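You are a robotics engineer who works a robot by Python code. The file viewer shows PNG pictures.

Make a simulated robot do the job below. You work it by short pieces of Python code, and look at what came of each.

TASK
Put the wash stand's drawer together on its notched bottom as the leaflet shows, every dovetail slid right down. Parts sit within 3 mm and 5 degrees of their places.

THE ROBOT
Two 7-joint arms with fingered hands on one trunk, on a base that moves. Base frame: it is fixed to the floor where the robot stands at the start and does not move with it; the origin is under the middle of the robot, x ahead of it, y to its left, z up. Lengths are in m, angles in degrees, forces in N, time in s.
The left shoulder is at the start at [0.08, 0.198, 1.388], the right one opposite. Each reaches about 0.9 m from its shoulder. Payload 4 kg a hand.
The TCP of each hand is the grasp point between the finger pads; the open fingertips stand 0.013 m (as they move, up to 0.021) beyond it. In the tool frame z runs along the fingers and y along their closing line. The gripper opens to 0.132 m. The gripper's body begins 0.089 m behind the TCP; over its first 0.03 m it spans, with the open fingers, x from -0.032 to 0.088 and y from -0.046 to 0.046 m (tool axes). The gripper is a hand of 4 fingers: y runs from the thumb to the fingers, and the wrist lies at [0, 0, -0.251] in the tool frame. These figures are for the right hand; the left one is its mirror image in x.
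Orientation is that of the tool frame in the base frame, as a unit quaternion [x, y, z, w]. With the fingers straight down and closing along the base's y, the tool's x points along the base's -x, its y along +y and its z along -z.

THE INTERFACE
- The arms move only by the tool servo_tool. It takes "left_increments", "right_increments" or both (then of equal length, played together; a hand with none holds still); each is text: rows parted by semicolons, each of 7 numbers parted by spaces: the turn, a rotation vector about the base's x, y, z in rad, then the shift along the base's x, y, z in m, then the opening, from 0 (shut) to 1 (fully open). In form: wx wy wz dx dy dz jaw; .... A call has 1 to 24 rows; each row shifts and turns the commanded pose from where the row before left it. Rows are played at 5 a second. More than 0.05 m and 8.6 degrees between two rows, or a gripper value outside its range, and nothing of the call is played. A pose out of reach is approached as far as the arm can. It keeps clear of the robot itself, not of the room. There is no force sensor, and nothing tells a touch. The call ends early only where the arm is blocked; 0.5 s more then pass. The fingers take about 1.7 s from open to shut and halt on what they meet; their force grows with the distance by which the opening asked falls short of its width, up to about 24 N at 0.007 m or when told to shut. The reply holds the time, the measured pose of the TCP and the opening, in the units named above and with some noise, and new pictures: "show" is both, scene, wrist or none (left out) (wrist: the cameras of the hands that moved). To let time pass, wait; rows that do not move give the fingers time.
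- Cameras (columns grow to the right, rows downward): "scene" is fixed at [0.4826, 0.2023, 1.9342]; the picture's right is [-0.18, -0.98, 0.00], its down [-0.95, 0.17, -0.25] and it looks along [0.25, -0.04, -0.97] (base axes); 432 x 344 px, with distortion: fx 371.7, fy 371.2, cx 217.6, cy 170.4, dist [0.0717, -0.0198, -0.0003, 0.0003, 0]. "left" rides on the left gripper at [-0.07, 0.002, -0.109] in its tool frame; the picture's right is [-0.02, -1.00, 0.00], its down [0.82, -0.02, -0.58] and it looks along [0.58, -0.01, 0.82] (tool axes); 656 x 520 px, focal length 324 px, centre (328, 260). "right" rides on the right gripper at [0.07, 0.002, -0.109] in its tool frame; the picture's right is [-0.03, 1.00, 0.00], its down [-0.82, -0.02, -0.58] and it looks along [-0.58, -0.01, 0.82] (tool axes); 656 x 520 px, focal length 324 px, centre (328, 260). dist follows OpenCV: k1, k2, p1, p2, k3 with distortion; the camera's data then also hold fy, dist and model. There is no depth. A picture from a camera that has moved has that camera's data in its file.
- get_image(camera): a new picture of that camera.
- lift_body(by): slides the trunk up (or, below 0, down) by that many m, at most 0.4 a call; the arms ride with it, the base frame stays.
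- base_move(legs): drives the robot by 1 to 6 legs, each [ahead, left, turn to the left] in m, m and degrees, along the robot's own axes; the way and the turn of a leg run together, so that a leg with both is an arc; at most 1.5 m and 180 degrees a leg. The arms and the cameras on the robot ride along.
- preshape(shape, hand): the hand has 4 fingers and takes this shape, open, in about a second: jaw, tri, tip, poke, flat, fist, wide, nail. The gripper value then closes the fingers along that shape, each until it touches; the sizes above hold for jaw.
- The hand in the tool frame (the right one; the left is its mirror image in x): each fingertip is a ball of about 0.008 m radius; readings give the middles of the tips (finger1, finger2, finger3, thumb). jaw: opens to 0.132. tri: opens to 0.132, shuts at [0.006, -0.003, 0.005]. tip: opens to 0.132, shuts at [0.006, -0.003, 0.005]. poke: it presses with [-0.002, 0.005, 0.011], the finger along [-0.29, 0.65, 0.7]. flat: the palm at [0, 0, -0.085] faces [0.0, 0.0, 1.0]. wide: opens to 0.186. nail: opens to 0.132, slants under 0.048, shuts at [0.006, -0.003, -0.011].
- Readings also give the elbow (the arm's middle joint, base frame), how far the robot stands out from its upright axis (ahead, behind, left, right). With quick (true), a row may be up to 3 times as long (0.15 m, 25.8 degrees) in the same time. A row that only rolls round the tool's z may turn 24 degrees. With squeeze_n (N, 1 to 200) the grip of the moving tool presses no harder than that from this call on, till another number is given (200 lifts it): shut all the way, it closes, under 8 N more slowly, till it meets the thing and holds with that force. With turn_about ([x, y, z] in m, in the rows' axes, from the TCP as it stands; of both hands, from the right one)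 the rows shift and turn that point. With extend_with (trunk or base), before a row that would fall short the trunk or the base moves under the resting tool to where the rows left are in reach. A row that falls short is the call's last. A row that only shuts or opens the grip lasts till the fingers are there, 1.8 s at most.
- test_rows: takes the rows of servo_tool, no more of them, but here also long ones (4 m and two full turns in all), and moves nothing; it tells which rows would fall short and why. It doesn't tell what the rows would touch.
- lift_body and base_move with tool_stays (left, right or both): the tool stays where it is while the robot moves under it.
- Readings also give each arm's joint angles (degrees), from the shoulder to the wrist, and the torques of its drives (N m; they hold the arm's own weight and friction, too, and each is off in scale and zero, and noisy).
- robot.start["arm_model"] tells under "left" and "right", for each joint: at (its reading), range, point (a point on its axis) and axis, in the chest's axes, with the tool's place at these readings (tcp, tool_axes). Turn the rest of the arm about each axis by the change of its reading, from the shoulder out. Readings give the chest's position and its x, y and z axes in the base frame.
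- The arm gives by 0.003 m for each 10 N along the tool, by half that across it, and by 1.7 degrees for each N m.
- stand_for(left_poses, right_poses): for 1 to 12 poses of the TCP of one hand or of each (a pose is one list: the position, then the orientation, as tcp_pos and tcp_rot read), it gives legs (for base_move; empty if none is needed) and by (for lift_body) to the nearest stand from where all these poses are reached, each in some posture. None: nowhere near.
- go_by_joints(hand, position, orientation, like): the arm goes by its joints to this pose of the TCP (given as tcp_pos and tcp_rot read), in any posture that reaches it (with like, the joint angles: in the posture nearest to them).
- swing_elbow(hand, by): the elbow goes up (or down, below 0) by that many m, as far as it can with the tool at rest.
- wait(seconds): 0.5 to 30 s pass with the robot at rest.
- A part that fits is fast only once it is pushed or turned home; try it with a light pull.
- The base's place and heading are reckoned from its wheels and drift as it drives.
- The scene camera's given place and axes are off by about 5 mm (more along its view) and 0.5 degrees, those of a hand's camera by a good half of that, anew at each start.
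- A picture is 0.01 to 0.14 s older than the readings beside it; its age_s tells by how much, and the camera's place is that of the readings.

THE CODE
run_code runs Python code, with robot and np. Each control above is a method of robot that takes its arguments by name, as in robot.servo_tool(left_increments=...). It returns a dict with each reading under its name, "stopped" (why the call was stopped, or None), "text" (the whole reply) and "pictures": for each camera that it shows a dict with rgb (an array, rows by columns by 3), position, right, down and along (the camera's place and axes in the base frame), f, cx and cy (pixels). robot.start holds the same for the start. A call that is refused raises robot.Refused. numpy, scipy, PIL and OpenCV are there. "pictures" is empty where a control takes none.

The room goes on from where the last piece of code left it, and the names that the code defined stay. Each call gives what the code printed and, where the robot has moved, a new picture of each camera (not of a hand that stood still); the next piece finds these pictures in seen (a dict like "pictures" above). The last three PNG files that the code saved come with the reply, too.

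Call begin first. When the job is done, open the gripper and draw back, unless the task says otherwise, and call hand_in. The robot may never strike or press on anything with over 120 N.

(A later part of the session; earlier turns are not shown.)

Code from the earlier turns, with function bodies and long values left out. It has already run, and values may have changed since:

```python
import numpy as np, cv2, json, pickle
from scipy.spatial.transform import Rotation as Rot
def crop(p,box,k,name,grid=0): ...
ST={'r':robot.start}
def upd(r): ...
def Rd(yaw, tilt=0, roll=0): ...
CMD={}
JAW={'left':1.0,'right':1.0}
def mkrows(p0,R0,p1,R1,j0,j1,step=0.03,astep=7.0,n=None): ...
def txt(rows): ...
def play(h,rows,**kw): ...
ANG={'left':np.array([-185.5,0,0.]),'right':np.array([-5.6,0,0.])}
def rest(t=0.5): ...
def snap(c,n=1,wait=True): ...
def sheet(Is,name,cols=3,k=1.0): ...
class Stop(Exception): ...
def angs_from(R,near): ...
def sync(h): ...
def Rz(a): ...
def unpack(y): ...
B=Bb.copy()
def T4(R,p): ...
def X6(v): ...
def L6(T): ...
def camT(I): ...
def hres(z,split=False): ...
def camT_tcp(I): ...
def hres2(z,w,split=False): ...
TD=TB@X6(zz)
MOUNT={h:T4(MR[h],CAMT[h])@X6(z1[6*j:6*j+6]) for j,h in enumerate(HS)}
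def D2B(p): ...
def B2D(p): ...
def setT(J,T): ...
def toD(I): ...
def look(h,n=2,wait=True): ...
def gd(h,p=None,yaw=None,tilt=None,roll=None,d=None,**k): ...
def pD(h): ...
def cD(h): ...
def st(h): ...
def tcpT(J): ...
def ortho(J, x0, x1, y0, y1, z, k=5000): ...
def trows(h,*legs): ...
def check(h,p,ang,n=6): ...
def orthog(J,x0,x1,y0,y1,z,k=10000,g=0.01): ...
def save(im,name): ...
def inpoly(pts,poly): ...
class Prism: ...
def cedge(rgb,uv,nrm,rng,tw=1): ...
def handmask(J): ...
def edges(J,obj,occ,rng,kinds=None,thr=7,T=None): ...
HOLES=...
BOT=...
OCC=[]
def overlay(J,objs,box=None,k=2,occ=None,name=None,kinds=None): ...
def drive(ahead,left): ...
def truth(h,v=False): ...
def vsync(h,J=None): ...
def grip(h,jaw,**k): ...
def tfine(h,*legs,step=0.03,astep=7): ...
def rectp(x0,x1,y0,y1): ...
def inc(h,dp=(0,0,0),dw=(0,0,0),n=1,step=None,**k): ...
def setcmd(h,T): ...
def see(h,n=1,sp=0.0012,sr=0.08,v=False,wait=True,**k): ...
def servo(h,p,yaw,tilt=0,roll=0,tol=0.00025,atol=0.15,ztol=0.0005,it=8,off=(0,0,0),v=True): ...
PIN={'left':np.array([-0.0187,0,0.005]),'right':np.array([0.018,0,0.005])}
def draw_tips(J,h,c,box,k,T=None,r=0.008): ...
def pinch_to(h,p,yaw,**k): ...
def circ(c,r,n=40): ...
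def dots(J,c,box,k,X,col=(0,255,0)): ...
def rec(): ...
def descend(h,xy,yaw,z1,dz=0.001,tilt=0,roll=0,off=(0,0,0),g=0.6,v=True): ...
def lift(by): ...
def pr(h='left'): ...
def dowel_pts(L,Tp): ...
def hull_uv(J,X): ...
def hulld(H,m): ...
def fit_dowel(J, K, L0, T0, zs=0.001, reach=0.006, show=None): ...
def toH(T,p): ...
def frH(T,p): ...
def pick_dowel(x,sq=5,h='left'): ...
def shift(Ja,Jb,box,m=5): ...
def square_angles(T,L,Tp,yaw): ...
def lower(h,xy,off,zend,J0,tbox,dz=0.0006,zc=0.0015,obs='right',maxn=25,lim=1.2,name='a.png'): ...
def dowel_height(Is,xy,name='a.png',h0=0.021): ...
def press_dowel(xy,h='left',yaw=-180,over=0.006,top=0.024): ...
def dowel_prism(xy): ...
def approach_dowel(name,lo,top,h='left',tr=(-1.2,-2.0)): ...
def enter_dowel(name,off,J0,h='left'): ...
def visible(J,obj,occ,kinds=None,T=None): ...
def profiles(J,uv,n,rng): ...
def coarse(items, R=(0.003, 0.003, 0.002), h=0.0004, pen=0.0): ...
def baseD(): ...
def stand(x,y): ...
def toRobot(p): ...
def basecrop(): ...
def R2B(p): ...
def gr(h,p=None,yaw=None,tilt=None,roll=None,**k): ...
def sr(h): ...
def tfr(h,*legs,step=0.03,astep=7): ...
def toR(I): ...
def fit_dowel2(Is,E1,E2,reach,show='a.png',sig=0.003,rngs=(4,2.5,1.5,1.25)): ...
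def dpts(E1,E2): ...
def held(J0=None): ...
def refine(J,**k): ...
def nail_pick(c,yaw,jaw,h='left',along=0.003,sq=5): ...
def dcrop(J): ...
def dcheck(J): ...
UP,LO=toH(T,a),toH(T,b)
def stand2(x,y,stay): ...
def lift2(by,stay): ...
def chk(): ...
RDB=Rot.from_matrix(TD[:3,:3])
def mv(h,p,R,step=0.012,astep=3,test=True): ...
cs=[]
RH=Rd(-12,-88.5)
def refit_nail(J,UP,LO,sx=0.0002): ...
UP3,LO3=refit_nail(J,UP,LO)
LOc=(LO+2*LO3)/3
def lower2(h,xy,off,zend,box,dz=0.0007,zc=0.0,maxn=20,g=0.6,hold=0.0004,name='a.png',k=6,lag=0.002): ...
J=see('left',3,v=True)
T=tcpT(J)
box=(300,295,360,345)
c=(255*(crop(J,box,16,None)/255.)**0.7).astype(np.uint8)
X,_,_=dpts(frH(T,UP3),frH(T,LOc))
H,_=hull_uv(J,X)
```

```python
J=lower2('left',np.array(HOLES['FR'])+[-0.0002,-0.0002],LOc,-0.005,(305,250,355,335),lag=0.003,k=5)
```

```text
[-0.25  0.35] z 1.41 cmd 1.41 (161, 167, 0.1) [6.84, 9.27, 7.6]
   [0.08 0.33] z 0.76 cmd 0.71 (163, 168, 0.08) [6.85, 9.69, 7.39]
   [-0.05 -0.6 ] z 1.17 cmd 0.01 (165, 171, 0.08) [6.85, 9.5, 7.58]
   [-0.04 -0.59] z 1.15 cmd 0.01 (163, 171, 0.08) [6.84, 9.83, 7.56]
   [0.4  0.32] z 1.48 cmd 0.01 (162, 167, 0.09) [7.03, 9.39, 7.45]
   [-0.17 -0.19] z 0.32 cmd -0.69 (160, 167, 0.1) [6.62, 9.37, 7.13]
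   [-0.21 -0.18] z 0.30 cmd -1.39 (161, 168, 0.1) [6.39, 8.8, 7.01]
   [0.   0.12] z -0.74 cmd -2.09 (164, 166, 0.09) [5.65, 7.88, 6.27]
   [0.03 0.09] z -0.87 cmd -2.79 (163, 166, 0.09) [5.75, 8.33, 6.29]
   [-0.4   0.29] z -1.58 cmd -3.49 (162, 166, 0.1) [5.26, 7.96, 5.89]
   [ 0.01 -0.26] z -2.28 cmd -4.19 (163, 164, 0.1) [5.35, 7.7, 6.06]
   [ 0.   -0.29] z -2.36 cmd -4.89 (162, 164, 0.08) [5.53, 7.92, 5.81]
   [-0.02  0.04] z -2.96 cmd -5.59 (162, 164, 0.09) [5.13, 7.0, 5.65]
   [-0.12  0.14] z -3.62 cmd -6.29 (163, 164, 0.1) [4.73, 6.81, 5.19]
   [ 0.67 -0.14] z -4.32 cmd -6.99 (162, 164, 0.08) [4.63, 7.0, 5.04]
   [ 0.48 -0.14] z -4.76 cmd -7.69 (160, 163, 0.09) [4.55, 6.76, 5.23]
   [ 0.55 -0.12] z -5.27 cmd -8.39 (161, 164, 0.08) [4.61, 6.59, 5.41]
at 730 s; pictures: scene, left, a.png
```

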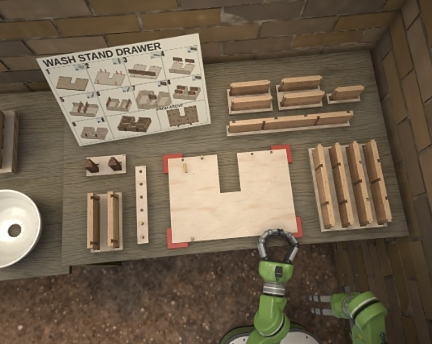

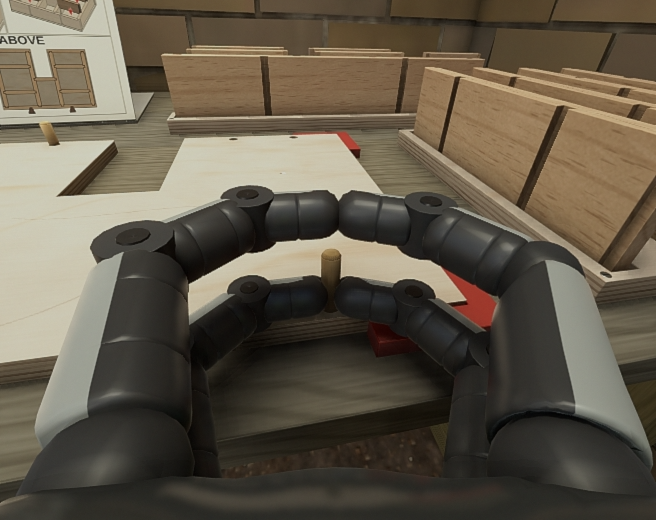

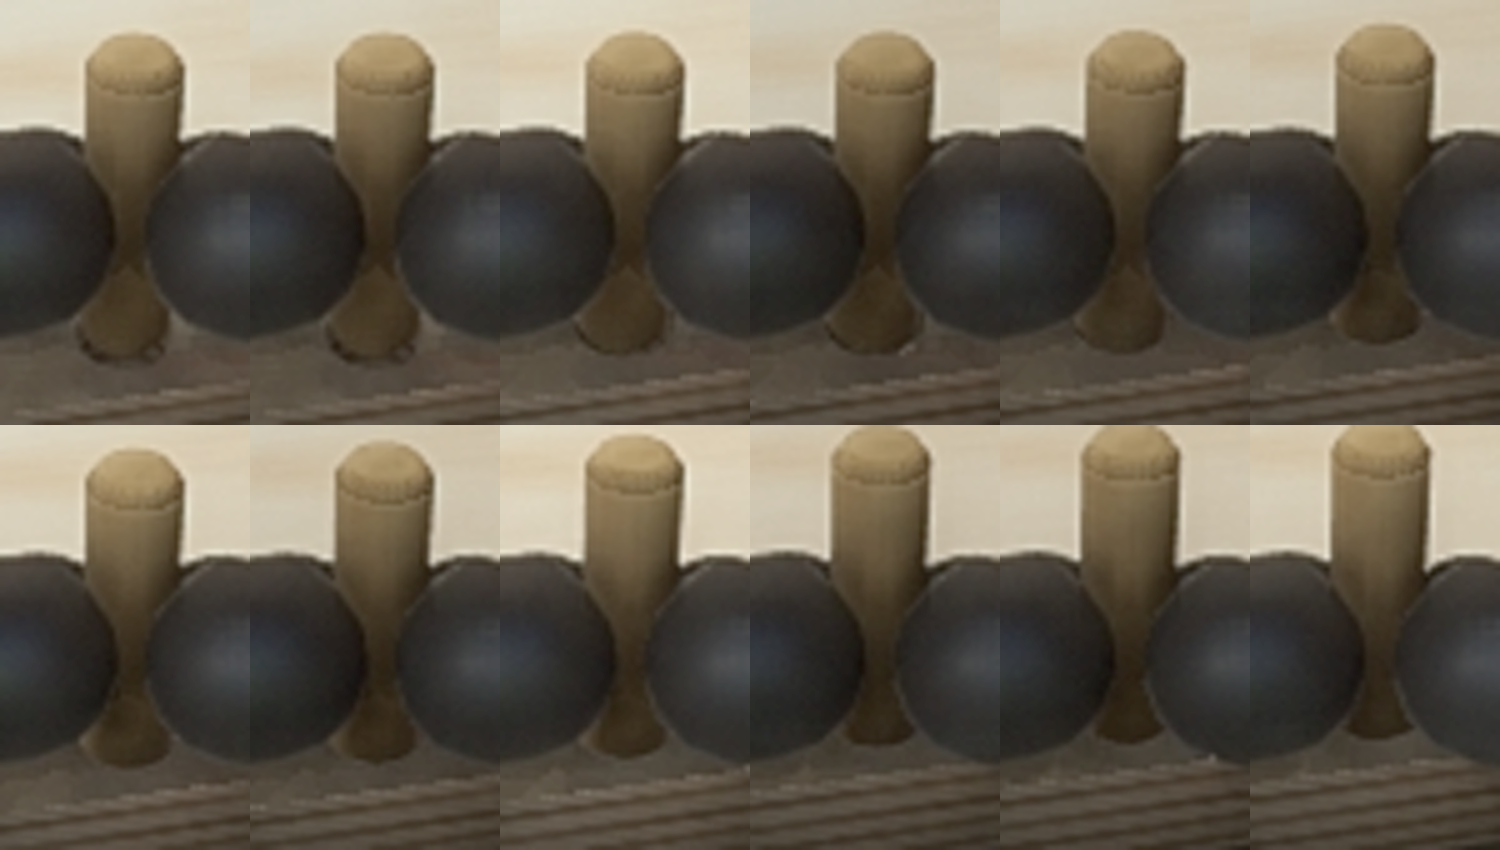

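```python
box=(295,235,365,345); cs=[]
def cc(): J=see('left'); cs.append((255*(crop(J,box,5,None)/255.)**0.7).astype(np.uint8)); print(np.round((frH(tcpT(J),LOc)-[*HOLES['FR'],0])*1000,2),ST['r']['left_width'],ST['r']['left_joint torques'][1:4]); return J
inc('left',[0,0,0.002]); cc()
grip('left',0.05); cc()
inc('left',[0,0,0.005],n=2); cc()
inc('left',[0,0,0.005],n=2); J=cc()
sheet(cs,'a.png',4)
```

```text
[-0.81  0.01 -5.25] 0.0005 [5.58, 7.71, 5.9]
[-0.03 -0.15 -5.94] 0.0071 [7.04, 9.62, 7.21]
[-0.11  0.55 -0.22] 0.0071 [7.29, 9.4, 7.47]
[-0.36  0.2   5.06] 0.0071 [6.98, 9.09, 7.36]
at 734 s; pictures: scene, left, a.png
```

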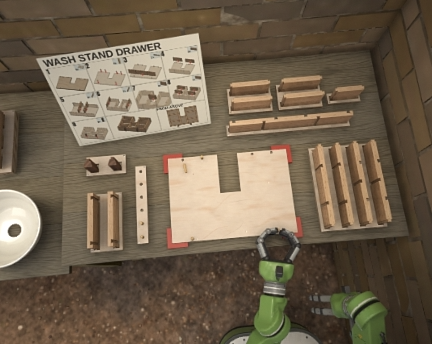

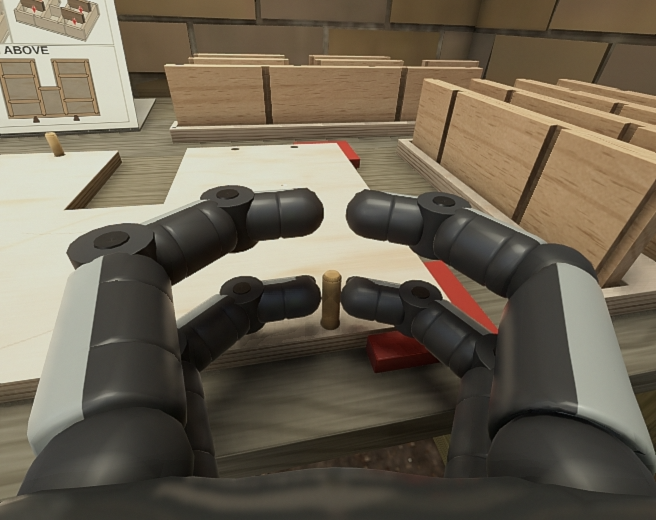

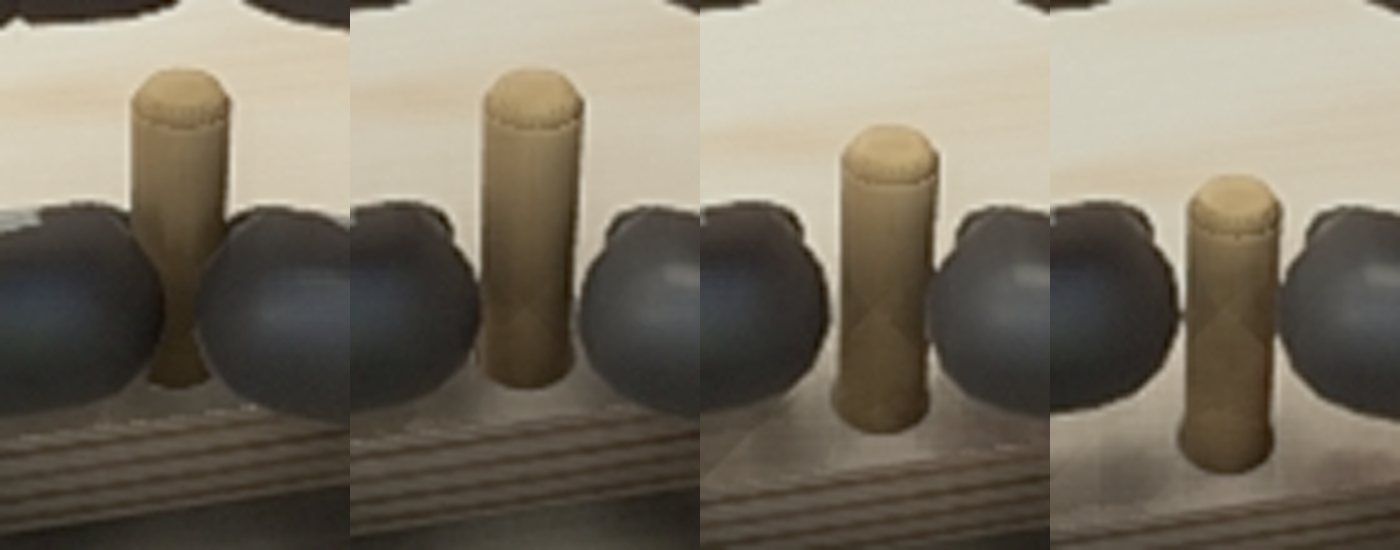

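```python
cs=[]; box=(295,245,365,345)
grip('left',0.004,squeeze_n=12); rest(); J=cc()
for i in range(6):
    e=np.array(HOLES['FR'])-frH(tcpT(J),LOc)[:2]; inc('left',[*(0.4*e),-0.002],n=2); J=cc()
sheet(cs,'a.png',4)
```

```text
[-0.21  0.12  5.16] 0.0006 [6.94, 9.35, 7.42]
[-0.31  0.17  5.12] 0.0006 [5.09, 7.88, 6.07]
[-0.12  0.03  4.8 ] 0.0006 [4.17, 6.62, 4.5]
[-0.21 -0.25  4.38] 0.0006 [2.79, 4.76, 3.57]
[-0.23  0.08  0.58] 0.0003 [3.78, 5.9, 3.97]
[-0.21 -0.11  0.44] 0.0003 [2.4, 4.79, 3.26]
[-0.31 -0.2  -2.51] 0.0003 [3.2, 5.16, 3.8]
at 743 s; pictures: scene, left, a.png
```

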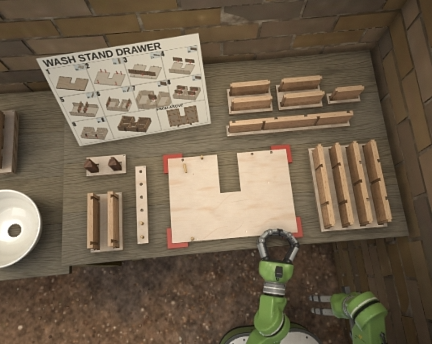

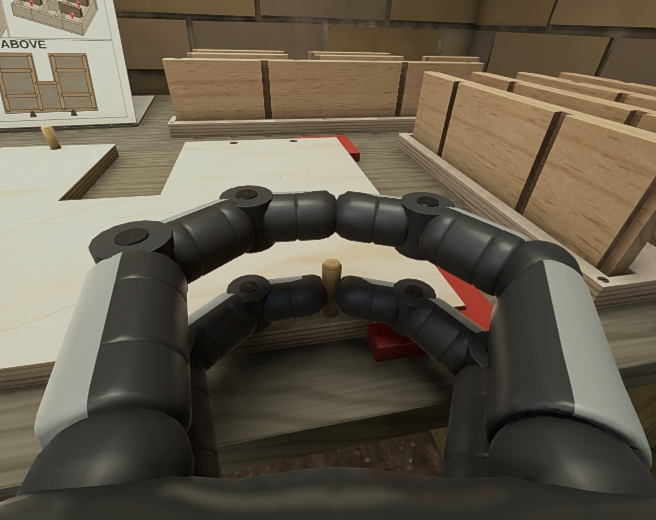

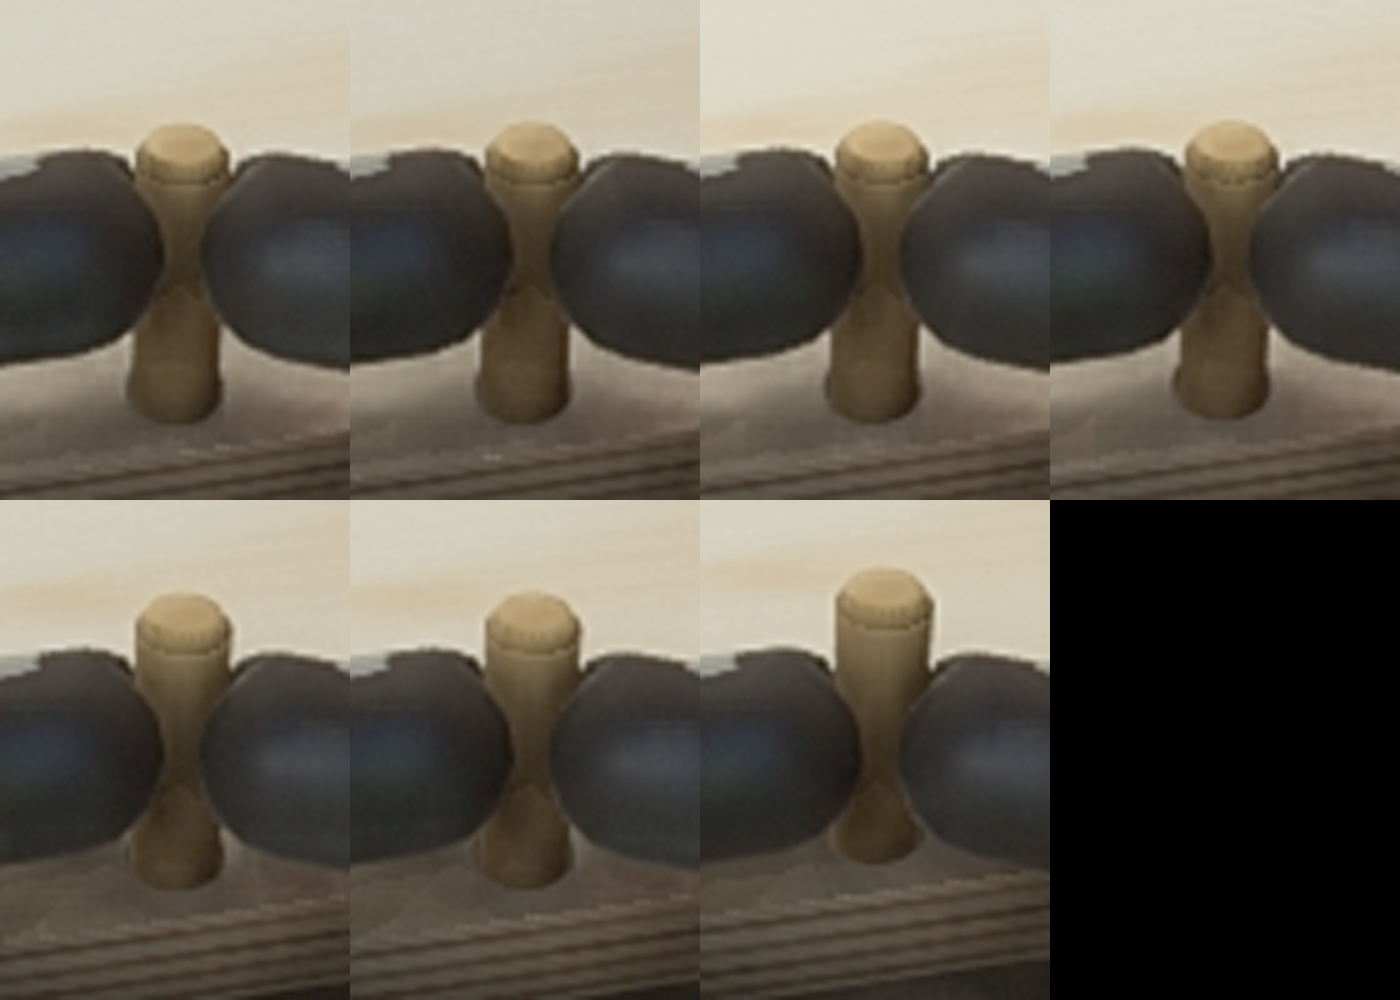

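```python
cs=[]
inc('left',[0,0,0.003]); grip('left',0.14); rest(); inc('left',[0,0,0.035],step=0.008); J1=see('left',3,v=True)
setcmd('left',tcpT(J1))
mv('left',[-0.10,-0.10,0.10],Rd(-25,-65)); J2=see('left',3,v=True); st('left')
xy=HOLES['FR']; a,b=fit_dowel2([J1,J2],np.array([*xy,0.027]),np.array([*xy,-0.002]),[(0.02,-1),(0.02,-1)],rngs=(5,3,2,1.25),sig=np.array([.002,.002,.005,.0003,.0003,.0003])); print(a-[*xy,0],b-[*xy,0])
```

```text
refine left (150, 163, 0.07) shift [-0.83  0.2  -0.65] [-0.02  0.03  0.04] bias [-2.2 -1.3 -0.9]
  refine left (149, 154, 0.05) shift [ 0.61 -0.55  0.43] [ 0.   -0.07 -0.03] bias [-2.1 -1.3 -0.8]
left t=749.4 D=[-98.7 -97.8  99.4] ang=[-24.8 -64.9  -0.1] err=[ 1.3  2.2 -0.6] w=17.4 q=[-13.0, -23.9, 78.9, 80.7, 36.4, -85.0, 105.5] el=[-0.54  0.05  0.01]
[ 0.0021 -0.0007  0.0241] [-0.0002 -0.0001 -0.002 ]
at 749 s; pictures: scene, left, a.png
```

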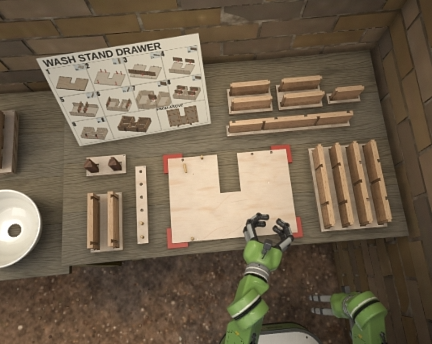

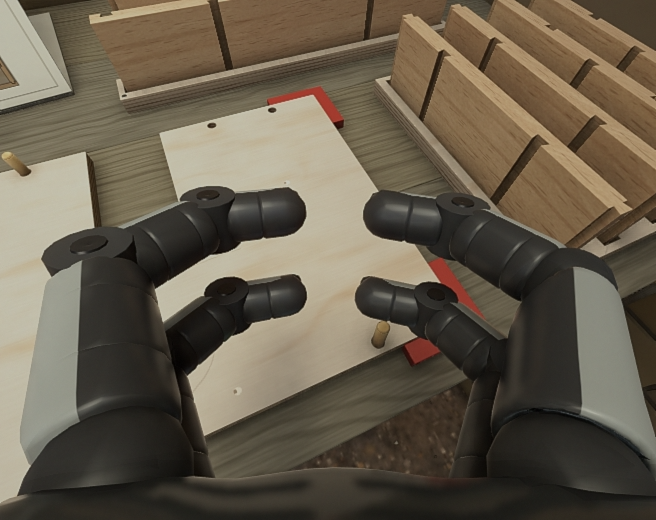

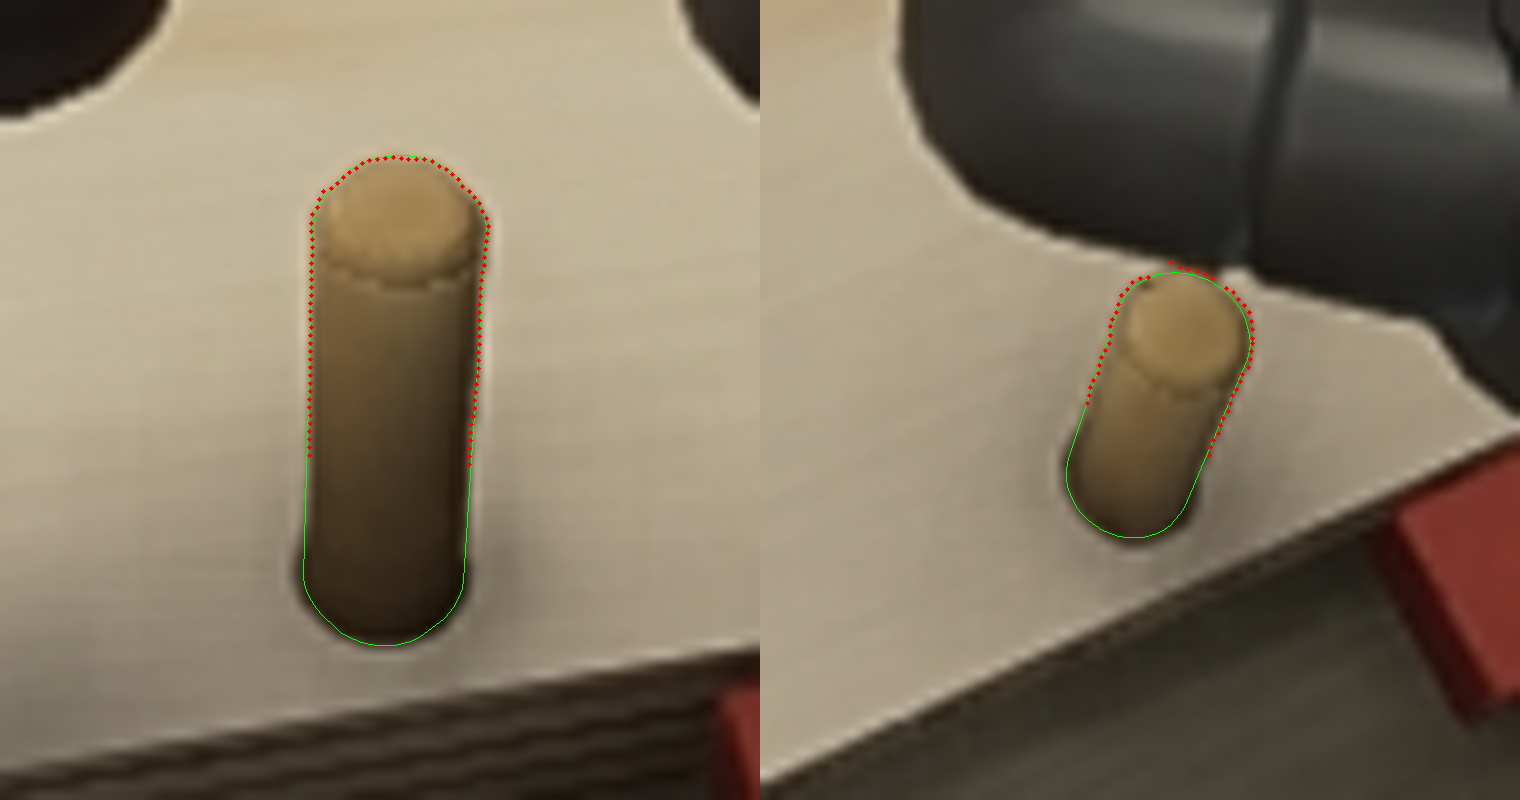

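```python
setcmd('left',tcpT(J2)); lift2(0.15,'left'); mv('left',[-0.10,-0.08,0.12],Rd(-20,-40),step=0.02,astep=5); lift2(0.16,'left')
mv('left',[-0.13,-0.05,0.12],Rd(-30,-10),step=0.02,astep=5); st('left'); st('right')
upd(robot.preshape(shape='jaw',hand='left')); grip('left',0.2)
gr('right',[0.40,-0.19,0.99],0,0,0)
stand2(-0.42,-0.09,'left'); st('left'); st('right')
gd('left',[-0.09,-0.08,0.11],-110,0,0); gd('left',[-0.09,-0.10,0.10],-180,0,0)
vsync('left',see('left',v=True,R=0.006,sp=0.003,sr=0.3))
press_dowel(np.array(HOLES['FR'])+[0.001,-0.0004],top=0.020,over=0.008)
```

```text
chest 1.2021 None
chest 1.2945 None
left t=760.7 D=[-131.1  -49.1  120.2] ang=[-30.   -9.9  -0.1] err=[-1.1  0.9  0.2] w=17.4 q=[-12.3, -1.6, 82.4, 28.1, 46.0, -123.5, 115.3] el=[-0.46  0.03  0.3 ]
right t=760.7 D=[-341.5 -306.8  104.3] ang=[ 1.1 -0.   0.1] err=[0.  0.  0.1] w=132.0 q=[-3.7, -53.9, 90.1, 80.9, 109.5, 159.9, 22.8] el=[-0.63 -0.33  0.25]
right hand would fall short: row 1 (row 1: joint 3, 6 at its end (1 is at the shoulder); short by 0.046 m and 0.0 degrees; the last pose is in reach with the trunk moved by 0.05 m; with extend_with the robot looks for a place from which the rows are in reach)
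NOT REACHABLE right [ 0.3535 -0.1591  0.99  ] [-5.4  0.   0. ] 99 [0.]
Traceback (most recent call last):
  File "code88", line 5, in <module>
    gr('right',[0.40,-0.19,0.99],0,0,0)
    ~~^^^^^^^^^^^^^^^^^^^^^^^^^^^^^^^^^
  File "code61", line 6, in gr
    return goto(h,None if p is None else R2B(p),None if yaw is None else yaw+ST['r']['robot x, y, heading'][2],tilt,roll,**k)
Stop: move failed
at 764 s; pictures: scene, right, left
```

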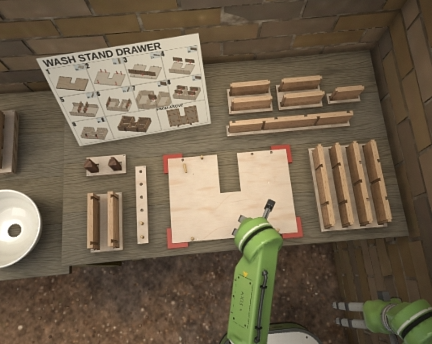

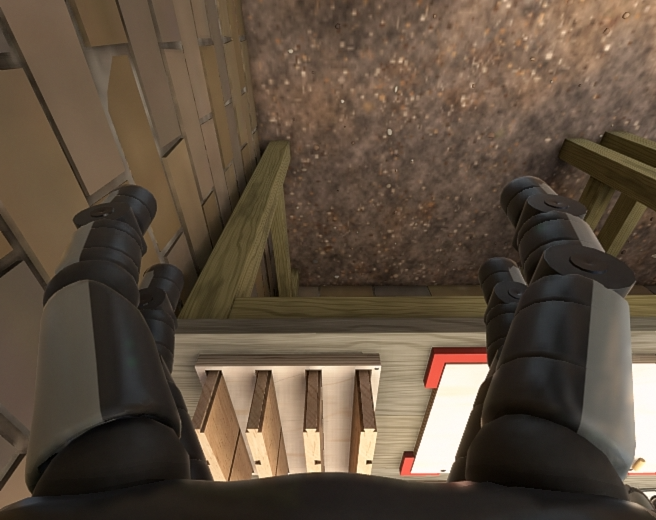

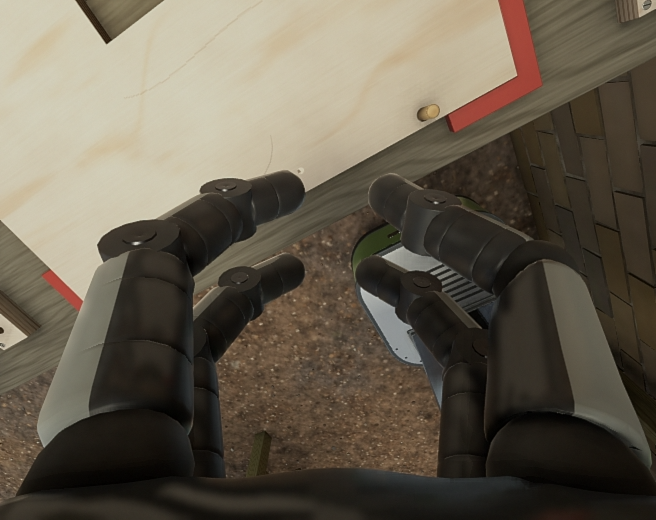

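```python
def chest_to(z):
    lift(round(z-ST['r']['chest position'][2],3)); sync('left'); sync('right'); print('chest',ST['r']['chest position'][2],ST['r']['trunk travel left (down, up)'])
chest_to(1.39)
gr('right',[0.42,-0.19,1.0],0,0,0)
stand2(-0.42,-0.09,'left'); st('left'); st('right')
gd('left',[-0.09,-0.08,0.12],-110,0,0); gd('left',[-0.09,-0.10,0.10],-180,0,0)
vsync('left',see('left',v=True,R=0.006,sp=0.003,sr=0.3))
press_dowel(np.array(HOLES['FR'])+[0.001,-0.0004],top=0.020,over=0.008)
```

```text
chest 1.3861 [-0.798, 0.042]
base [-0.4243 -0.0866] None
left t=773.5 D=[-130.5  -48.2  216.2] ang=[-29.9  -9.8  -0.1] err=[0. 0. 0.] w=27.1 q=[-39.3, -67.6, 89.4, 97.1, 52.5, -140.3, 152.1] el=[-0.39  0.15  0.35]
right t=773.5 D=[   5.2 -271.1  169. ] ang=[ 0.8  0.  -0.1] err=[0. 0. 0.] w=132.0 q=[-0.9, -35.1, 81.8, 67.7, 116.2, 152.4, 27.1] el=[-0.29 -0.28  0.33]
  refine left (135, 140, 0.1) shift [-1.38 -1.29  0.51] [ 0.04 -0.05 -0.18] bias [-3.3 -2.4 -0.4]
  cmd 36.6 [-0.7  0.1 37.4] [[-18.9, 4.8, 3.5], [-17.8, -5.1, 4.6]] [7.04, 8.92, 6.98]
  cmd 33.6 [ 0.2  0.7 33.4] [[-18.1, 6.2, 5.3], [-18.0, -5.0, 5.0]] [7.01, 8.7, 7.02]
  cmd 30.6 [-0.  -0.3 31.8] [[-18.1, 6.2, 5.3], [-18.1, -6.3, 4.8]] [5.78, 7.4, 5.79]
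  cmd 27.6 [-0.3 -0.  31.3] [[-18.1, 6.2, 5.3], [-18.9, -5.1, 4.6]] [4.86, 6.07, 4.76]
  cmd 24.6 [-0.2 -0.3 28. ] [[-18.1, 6.2, 5.3], [-18.9, -5.1, 4.6]] [5.13, 5.58, 5.04]
  cmd 21.6 [ 0.3 -0.3 26.3] [[-18.1, 6.2, 5.3], [-18.9, -5.1, 4.6]] [4.61, 5.26, 3.96]
  cmd 19.8 [ 0.1 -0.5 25.5] [[-18.6, 6.8, 4.8], [-17.7, -5.5, 4.1]] [3.76, 3.98, 2.99]
at 797 s; pictures: scene, right, left
```

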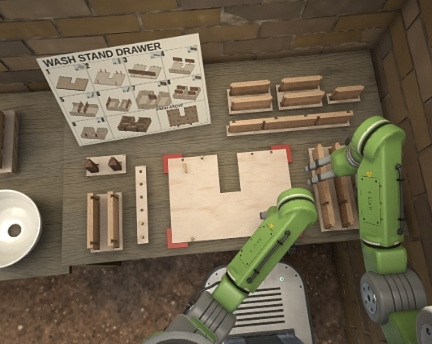

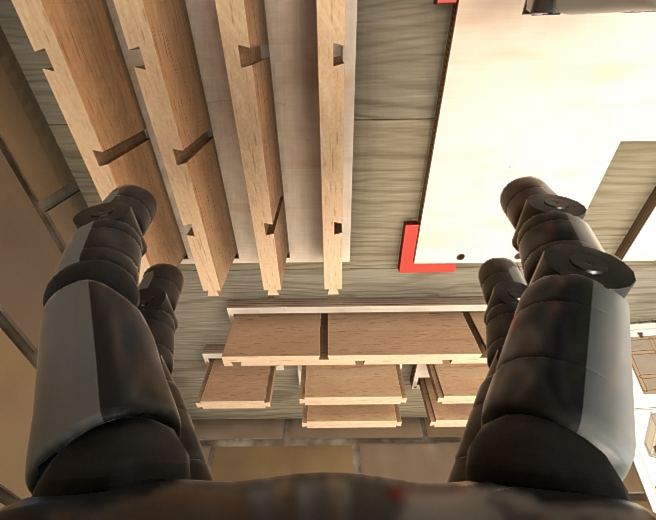

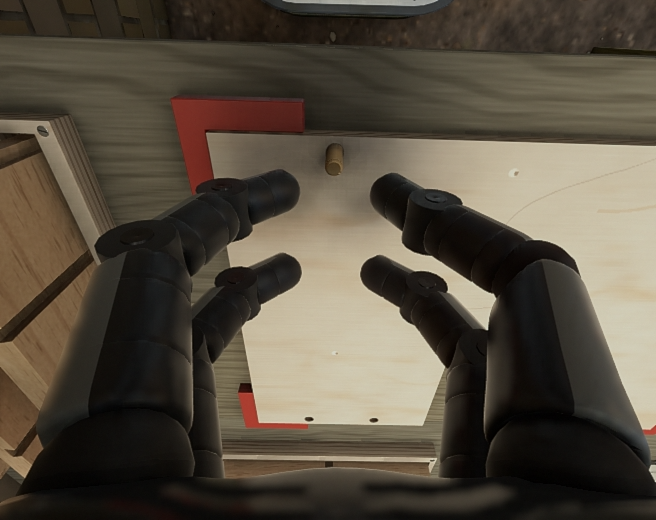

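```python
OCC.append(dowel_prism(HOLES['FR']))
libG=r'''
def pick_dowel(x,jaw=0.04,h='left',y=0.27,ztop=0.0223):
    pinch_to(h,[x,y,0.075],-180,jaw=0.2); vsync(h); pinch_to(h,[x,y,0.038],-180,step=0.012)
    J=servo(h,[x,y,0.036],-180,off=PIN[h],tol=0.0006,atol=0.3,ztol=0.002,it=3,v=False)
    gd(h,np.array([x,y,0.021])-Rd(-180).apply(PIN[h]),-180,0,0,step=0.005)
    for i in range(12):
        J=see(h); T=tcpT(J); p=frH(T,PIN[h]); e=np.array([x,y])-p[:2]
        if p[2]<0.0172 and abs(e[0])<0.00025 and abs(e[1])<0.0005: break
        inc(h,[*(0.55*e),-min(0.0015,max(p[2]-0.016,0))])
    print('  ',i,np.round(e*1000,2),'z %.1f'%(p[2]*1000)); c0=crop(J,(290,140,380,230),6,None,10)
    r=grip(h,jaw,squeeze_n=5); r=rest(); print(r[h+'_width'],r[h+'_fingertips'])
    J=see(h); T=tcpT(J); setcmd(h,T); c1=crop(J,(290,140,380,230),6,None,10)
    top=toH(T,[x,y,ztop]); lo=toH(T,[x,y,ztop-0.0287])
    inc(h,[0,0,0.007],step=0.004); J=see(h,2); c2=crop(J,(290,140,380,230),6,None,10); save(np.hstack([c0,c1,c2]),'g.png')
    return lo,top
'''
exec(libG)
vsync('left'); gd('left',[-0.03,-0.02,0.09],-180,0,0); gr('right',[0.42,-0.22,1.0],0,0,0)
stand(-0.42,0.10); vsync('left',see('left',v=True,R=0.006,sp=0.003,sr=0.3))
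PIN['left']=np.array([-0.0176,-0.0003,0.005])
lo,top=pick_dowel(-0.065); print(lo,top)
```

```text
base at [-0.4208  0.1026] [0.2778, 0.2732, -5.0] None
  refine left (138, 138, 0.06) shift [ 2.89 -0.14  0.17] [ 0.04 -0.05  0.06] bias [-1.4 -3.  -0. ]
   3 [-0.01  0.11] z 16.7
0.0046 [[-0.0184, 0.0099, 0.0045], [0.0183, 0.0061, 0.0034], [0.0175, -0.0063, 0.0035], [-0.0185, -0.0102, 0.0053]]
[-0.0176 -0.0004  0.0281] [-0.0176 -0.0004 -0.0006]
at 814 s; pictures: scene, right, left, g.png
```

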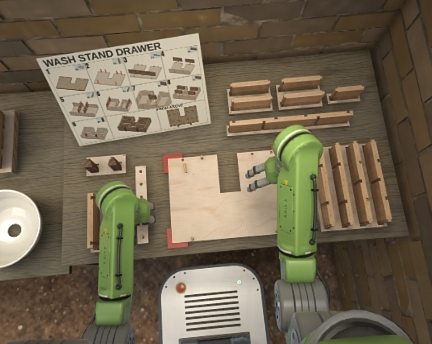

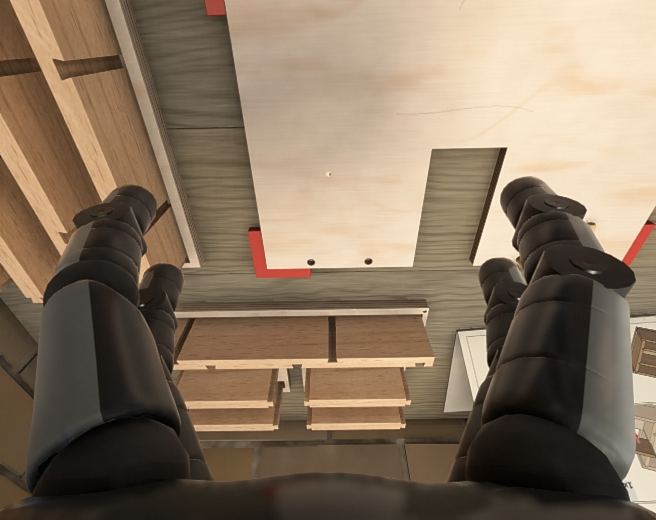

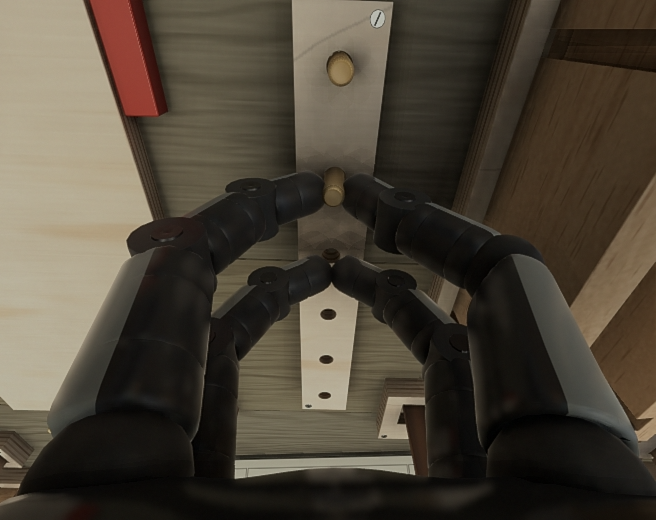

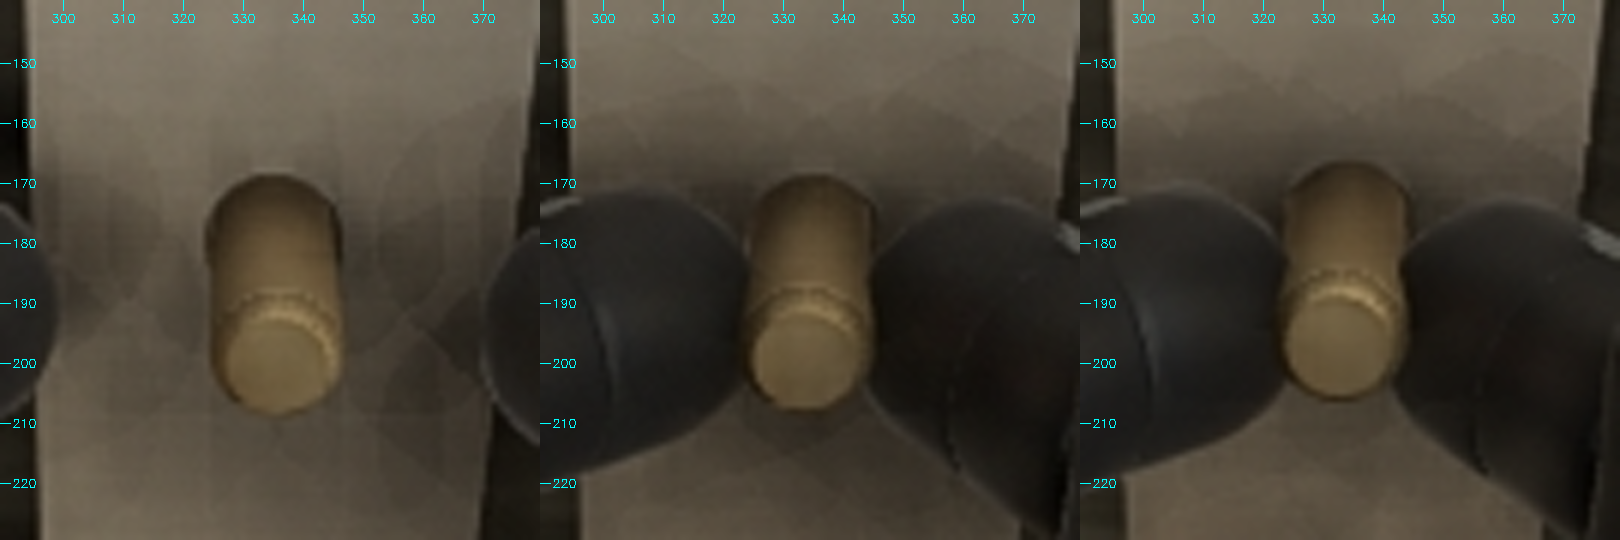

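```python
h='left'; inc(h,[0,0,-0.006],step=0.003); grip(h,0.15); rest()
def center(x,y=0.27,z=0.0155):
    for i in range(10):
        J=see(h); T=tcpT(J); p=frH(T,PIN[h]); e=np.array([x,y,z])-p
        if abs(e[0])<0.00025 and abs(e[1])<0.0005 and abs(e[2])<0.001: break
        inc(h,e*[0.55,0.55,0.5])
    print(i,np.round(e*1000,2)); return J
cs=[]
for sq,jaw in ((2,0.04),(1,0.0),(200,0.052)):
    center(-0.065); r=grip(h,jaw,squeeze_n=sq); r=rest(1.5); print(sq,jaw,r[h+'_width'],r[h+'_fingertips'])
    J=see(h,2); cs.append(crop(J,(290,150,380,230),6,None,10)); grip(h,0.15); rest()
sheet(cs,'a.png',3)
```

```text
9 [ 0.31  0.3  -0.55]
2 0.04 0.0085 [[-0.0184, 0.0114, 0.0049], [0.0179, 0.009, 0.0044], [0.0182, -0.0097, 0.0044], [-0.0179, -0.0112, 0.0049]]
9 [0.31 0.29 0.61]
1 0.0 0.004 [[-0.0172, 0.0095, 0.0053], [0.0182, 0.0083, 0.0052], [0.018, -0.0056, 0.0054], [-0.0178, -0.012, 0.0053]]
1 [0.   0.25 0.2 ]
200 0.052 0.0078 [[-0.0177, 0.0097, 0.0053], [0.0186, 0.0079, 0.0034], [0.0181, -0.0095, 0.0042], [-0.0181, -0.0112, 0.0044]]
at 853 s; pictures: scene, left, a.png
```

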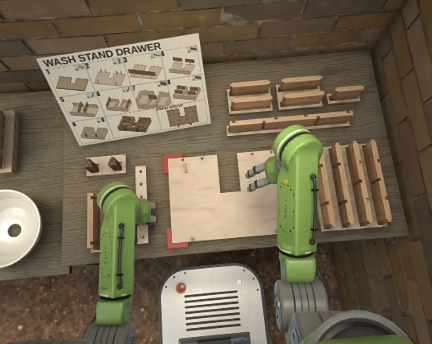

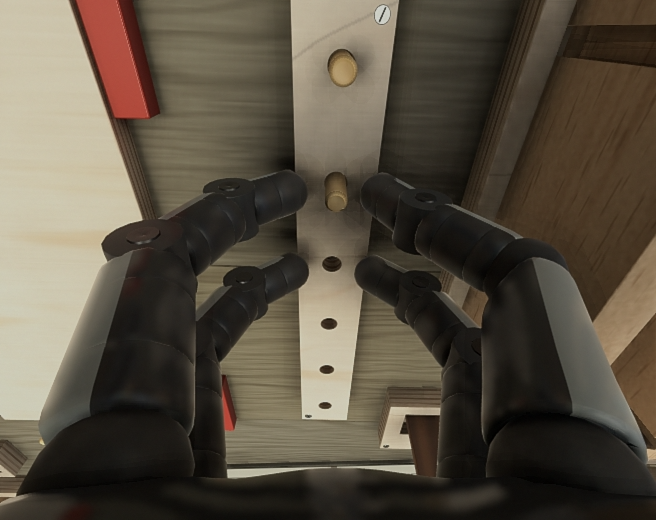

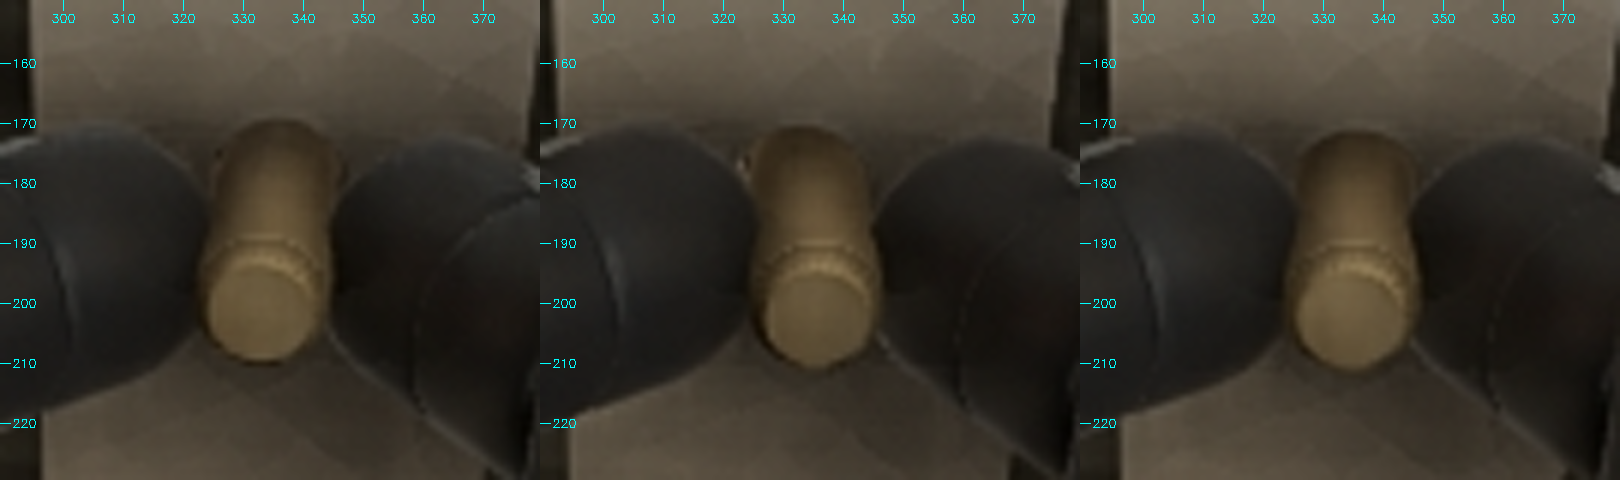

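```python
import inspect
J=see('left',2,v=True)
print(type(J), J.keys() if hasattr(J,'keys') else '')
print(np.round(tcpT(J),4))
save(J['rgb'],'a.png')
S=snap('scene'); save(S['rgb'],'b.png')
print(PIN, JAW, st('left'), st('right'))
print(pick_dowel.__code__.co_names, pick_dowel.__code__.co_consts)
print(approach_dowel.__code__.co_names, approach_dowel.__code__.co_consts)
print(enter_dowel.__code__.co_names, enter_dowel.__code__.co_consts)
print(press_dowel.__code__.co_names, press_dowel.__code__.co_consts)
```

```text
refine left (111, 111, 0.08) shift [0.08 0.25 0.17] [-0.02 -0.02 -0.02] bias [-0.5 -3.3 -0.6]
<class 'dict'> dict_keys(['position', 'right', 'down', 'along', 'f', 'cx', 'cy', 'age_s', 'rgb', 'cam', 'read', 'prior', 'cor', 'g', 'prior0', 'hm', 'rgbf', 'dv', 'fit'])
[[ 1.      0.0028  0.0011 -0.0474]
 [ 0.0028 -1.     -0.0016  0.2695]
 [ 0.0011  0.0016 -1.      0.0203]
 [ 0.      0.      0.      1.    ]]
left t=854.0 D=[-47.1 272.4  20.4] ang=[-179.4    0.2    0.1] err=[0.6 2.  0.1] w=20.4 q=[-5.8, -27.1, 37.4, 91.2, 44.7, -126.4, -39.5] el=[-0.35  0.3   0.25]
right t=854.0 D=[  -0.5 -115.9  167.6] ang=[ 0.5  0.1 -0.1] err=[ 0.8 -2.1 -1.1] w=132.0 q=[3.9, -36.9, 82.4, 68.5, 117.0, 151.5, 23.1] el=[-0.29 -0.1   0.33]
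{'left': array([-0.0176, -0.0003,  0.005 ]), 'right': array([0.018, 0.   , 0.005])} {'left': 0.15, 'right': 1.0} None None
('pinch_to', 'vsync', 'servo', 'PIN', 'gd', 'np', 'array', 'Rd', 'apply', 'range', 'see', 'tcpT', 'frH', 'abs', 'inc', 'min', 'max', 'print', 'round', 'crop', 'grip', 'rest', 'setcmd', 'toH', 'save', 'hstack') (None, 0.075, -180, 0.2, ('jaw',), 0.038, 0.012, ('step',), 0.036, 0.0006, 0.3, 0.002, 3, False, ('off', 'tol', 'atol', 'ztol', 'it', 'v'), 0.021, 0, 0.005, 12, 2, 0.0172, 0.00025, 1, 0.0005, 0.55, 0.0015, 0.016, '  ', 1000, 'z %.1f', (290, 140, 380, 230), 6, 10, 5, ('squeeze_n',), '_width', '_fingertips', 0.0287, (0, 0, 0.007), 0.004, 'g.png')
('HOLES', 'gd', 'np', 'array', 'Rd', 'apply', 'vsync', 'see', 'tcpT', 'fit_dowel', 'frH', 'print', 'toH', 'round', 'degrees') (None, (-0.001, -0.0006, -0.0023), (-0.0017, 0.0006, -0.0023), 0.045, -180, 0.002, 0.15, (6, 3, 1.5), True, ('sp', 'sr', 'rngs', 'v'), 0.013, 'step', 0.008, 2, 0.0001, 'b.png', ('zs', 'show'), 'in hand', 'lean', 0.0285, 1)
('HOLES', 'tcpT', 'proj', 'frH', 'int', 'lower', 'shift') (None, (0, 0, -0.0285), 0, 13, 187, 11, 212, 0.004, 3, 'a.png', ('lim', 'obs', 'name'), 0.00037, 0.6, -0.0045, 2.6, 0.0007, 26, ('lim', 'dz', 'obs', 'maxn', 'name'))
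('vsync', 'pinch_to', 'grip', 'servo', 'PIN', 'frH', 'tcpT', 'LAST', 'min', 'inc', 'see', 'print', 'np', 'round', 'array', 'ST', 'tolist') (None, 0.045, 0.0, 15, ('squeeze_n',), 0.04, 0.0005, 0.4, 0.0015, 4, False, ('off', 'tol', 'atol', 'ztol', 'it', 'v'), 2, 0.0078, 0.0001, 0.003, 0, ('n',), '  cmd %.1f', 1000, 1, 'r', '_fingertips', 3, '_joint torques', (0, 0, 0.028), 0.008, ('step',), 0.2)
at 854 s; pictures: scene, a.png, b.png
```

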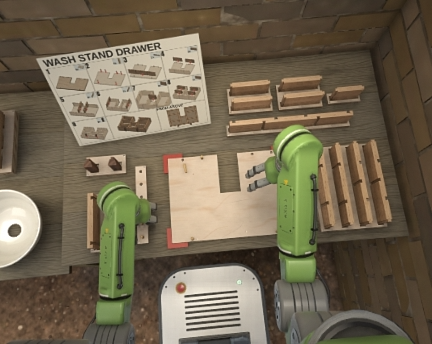

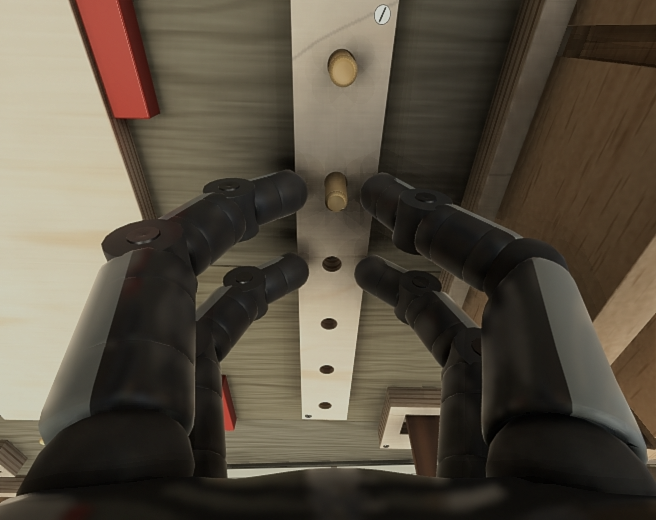

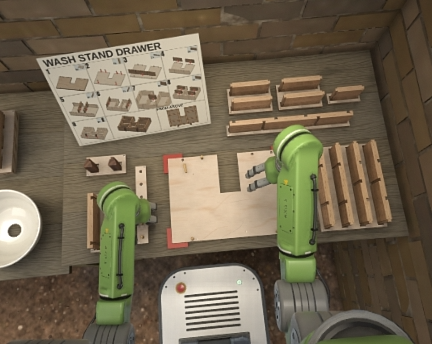

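```python
h='left'
def dc(J): return crop(J,(290,140,380,230),5,None,10) if False else None
from PIL import Image
def cr(J,box,k):
    a=J['rgb'][box[1]:box[3],box[0]:box[2]]
    return cv2.resize(a,None,fx=k,fy=k,interpolation=cv2.INTER_CUBIC)
import cv2
ims=[cr(J,(290,140,380,230),4)]
vsync(h,J)
r=grip(h,0.04,squeeze_n=2.5); rest(0.8)
J1=see(h,2,v=True); ims.append(cr(J1,(290,140,380,230),4))
print(np.round(tcpT(J1)[:3,3],4)); st(h)
print({k:v for k,v in ST['r'].items() if 'finger' in k or 'width' in k})
save(np.hstack(ims),'a.png')
```

```text
refine left (100, 100, 0.08) shift [0.03 0.2  0.16] [-0.01 -0.02 -0.02] bias [-0.5 -3.3 -0.5]
[-0.0475  0.2695  0.0203]
left t=856.7 D=[-47.  272.4  20.5] ang=[-179.4    0.2    0.1] err=[0.5 2.9 0.2] w=7.9 q=[-5.8, -27.1, 37.4, 91.2, 44.7, -126.4, -39.5] el=[-0.35  0.3   0.25]
{'left_width': 0.0079, 'left_fingertips': [[-0.0175, 0.0109, 0.0052], [0.0178, 0.007, 0.0036], [0.0176, -0.0093, 0.004], [-0.0179, -0.0107, 0.0045]], 'right_width': 0.132, 'right_fingertips': [[0.0182, 0.0732, 0.0053], [-0.0185, 0.0738, 0.0049], [-0.018, -0.0742, 0.0049], [0.0187, -0.0735, 0.0051]]}
at 857 s; pictures: scene, left, a.png
```

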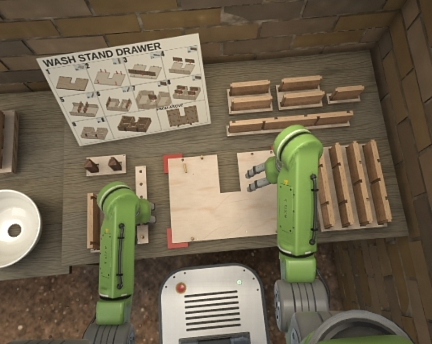

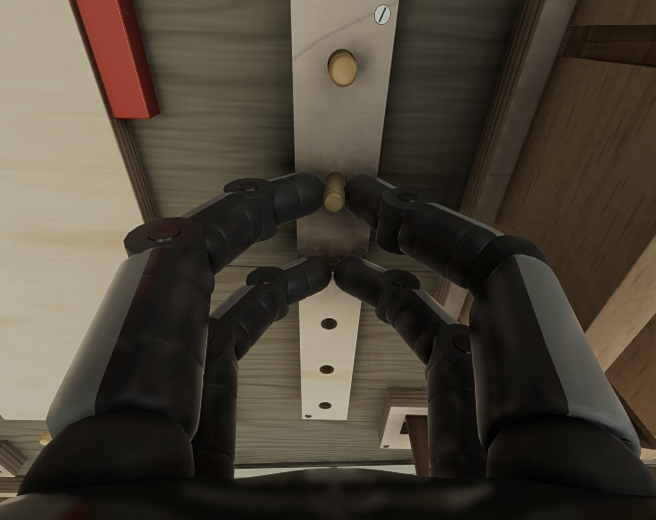

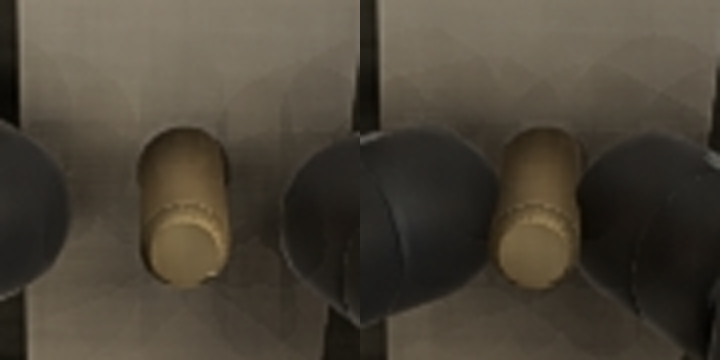

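```python
ims=[]
T0=tcpT(J1); 
for i,dz in enumerate([0.002,0.003,0.003,0.004,0.006]):
    inc(h,(0,0,dz),n=2); 
    Jx=see(h,1); T=tcpT(Jx); print(np.round((T[:3,3]-T0[:3,3])*1000,2))
    ims.append(cr(Jx,(300,150,370,230),4))
save(np.hstack(ims),'a.png')
print(ST['r']['left_fingertips'])
```

```text
[0.04 0.01 1.45]
[-0.06  0.12  5.66]
[0.19 0.07 8.1 ]
[ 0.12  0.02 12.8 ]
[-0.19  0.2  18.23]
[[-0.0175, 0.0109, 0.0052], [0.0178, 0.007, 0.0036], [0.0176, -0.0093, 0.004], [-0.0179, -0.0107, 0.0045]]
at 863 s; pictures: scene, left, a.png
```

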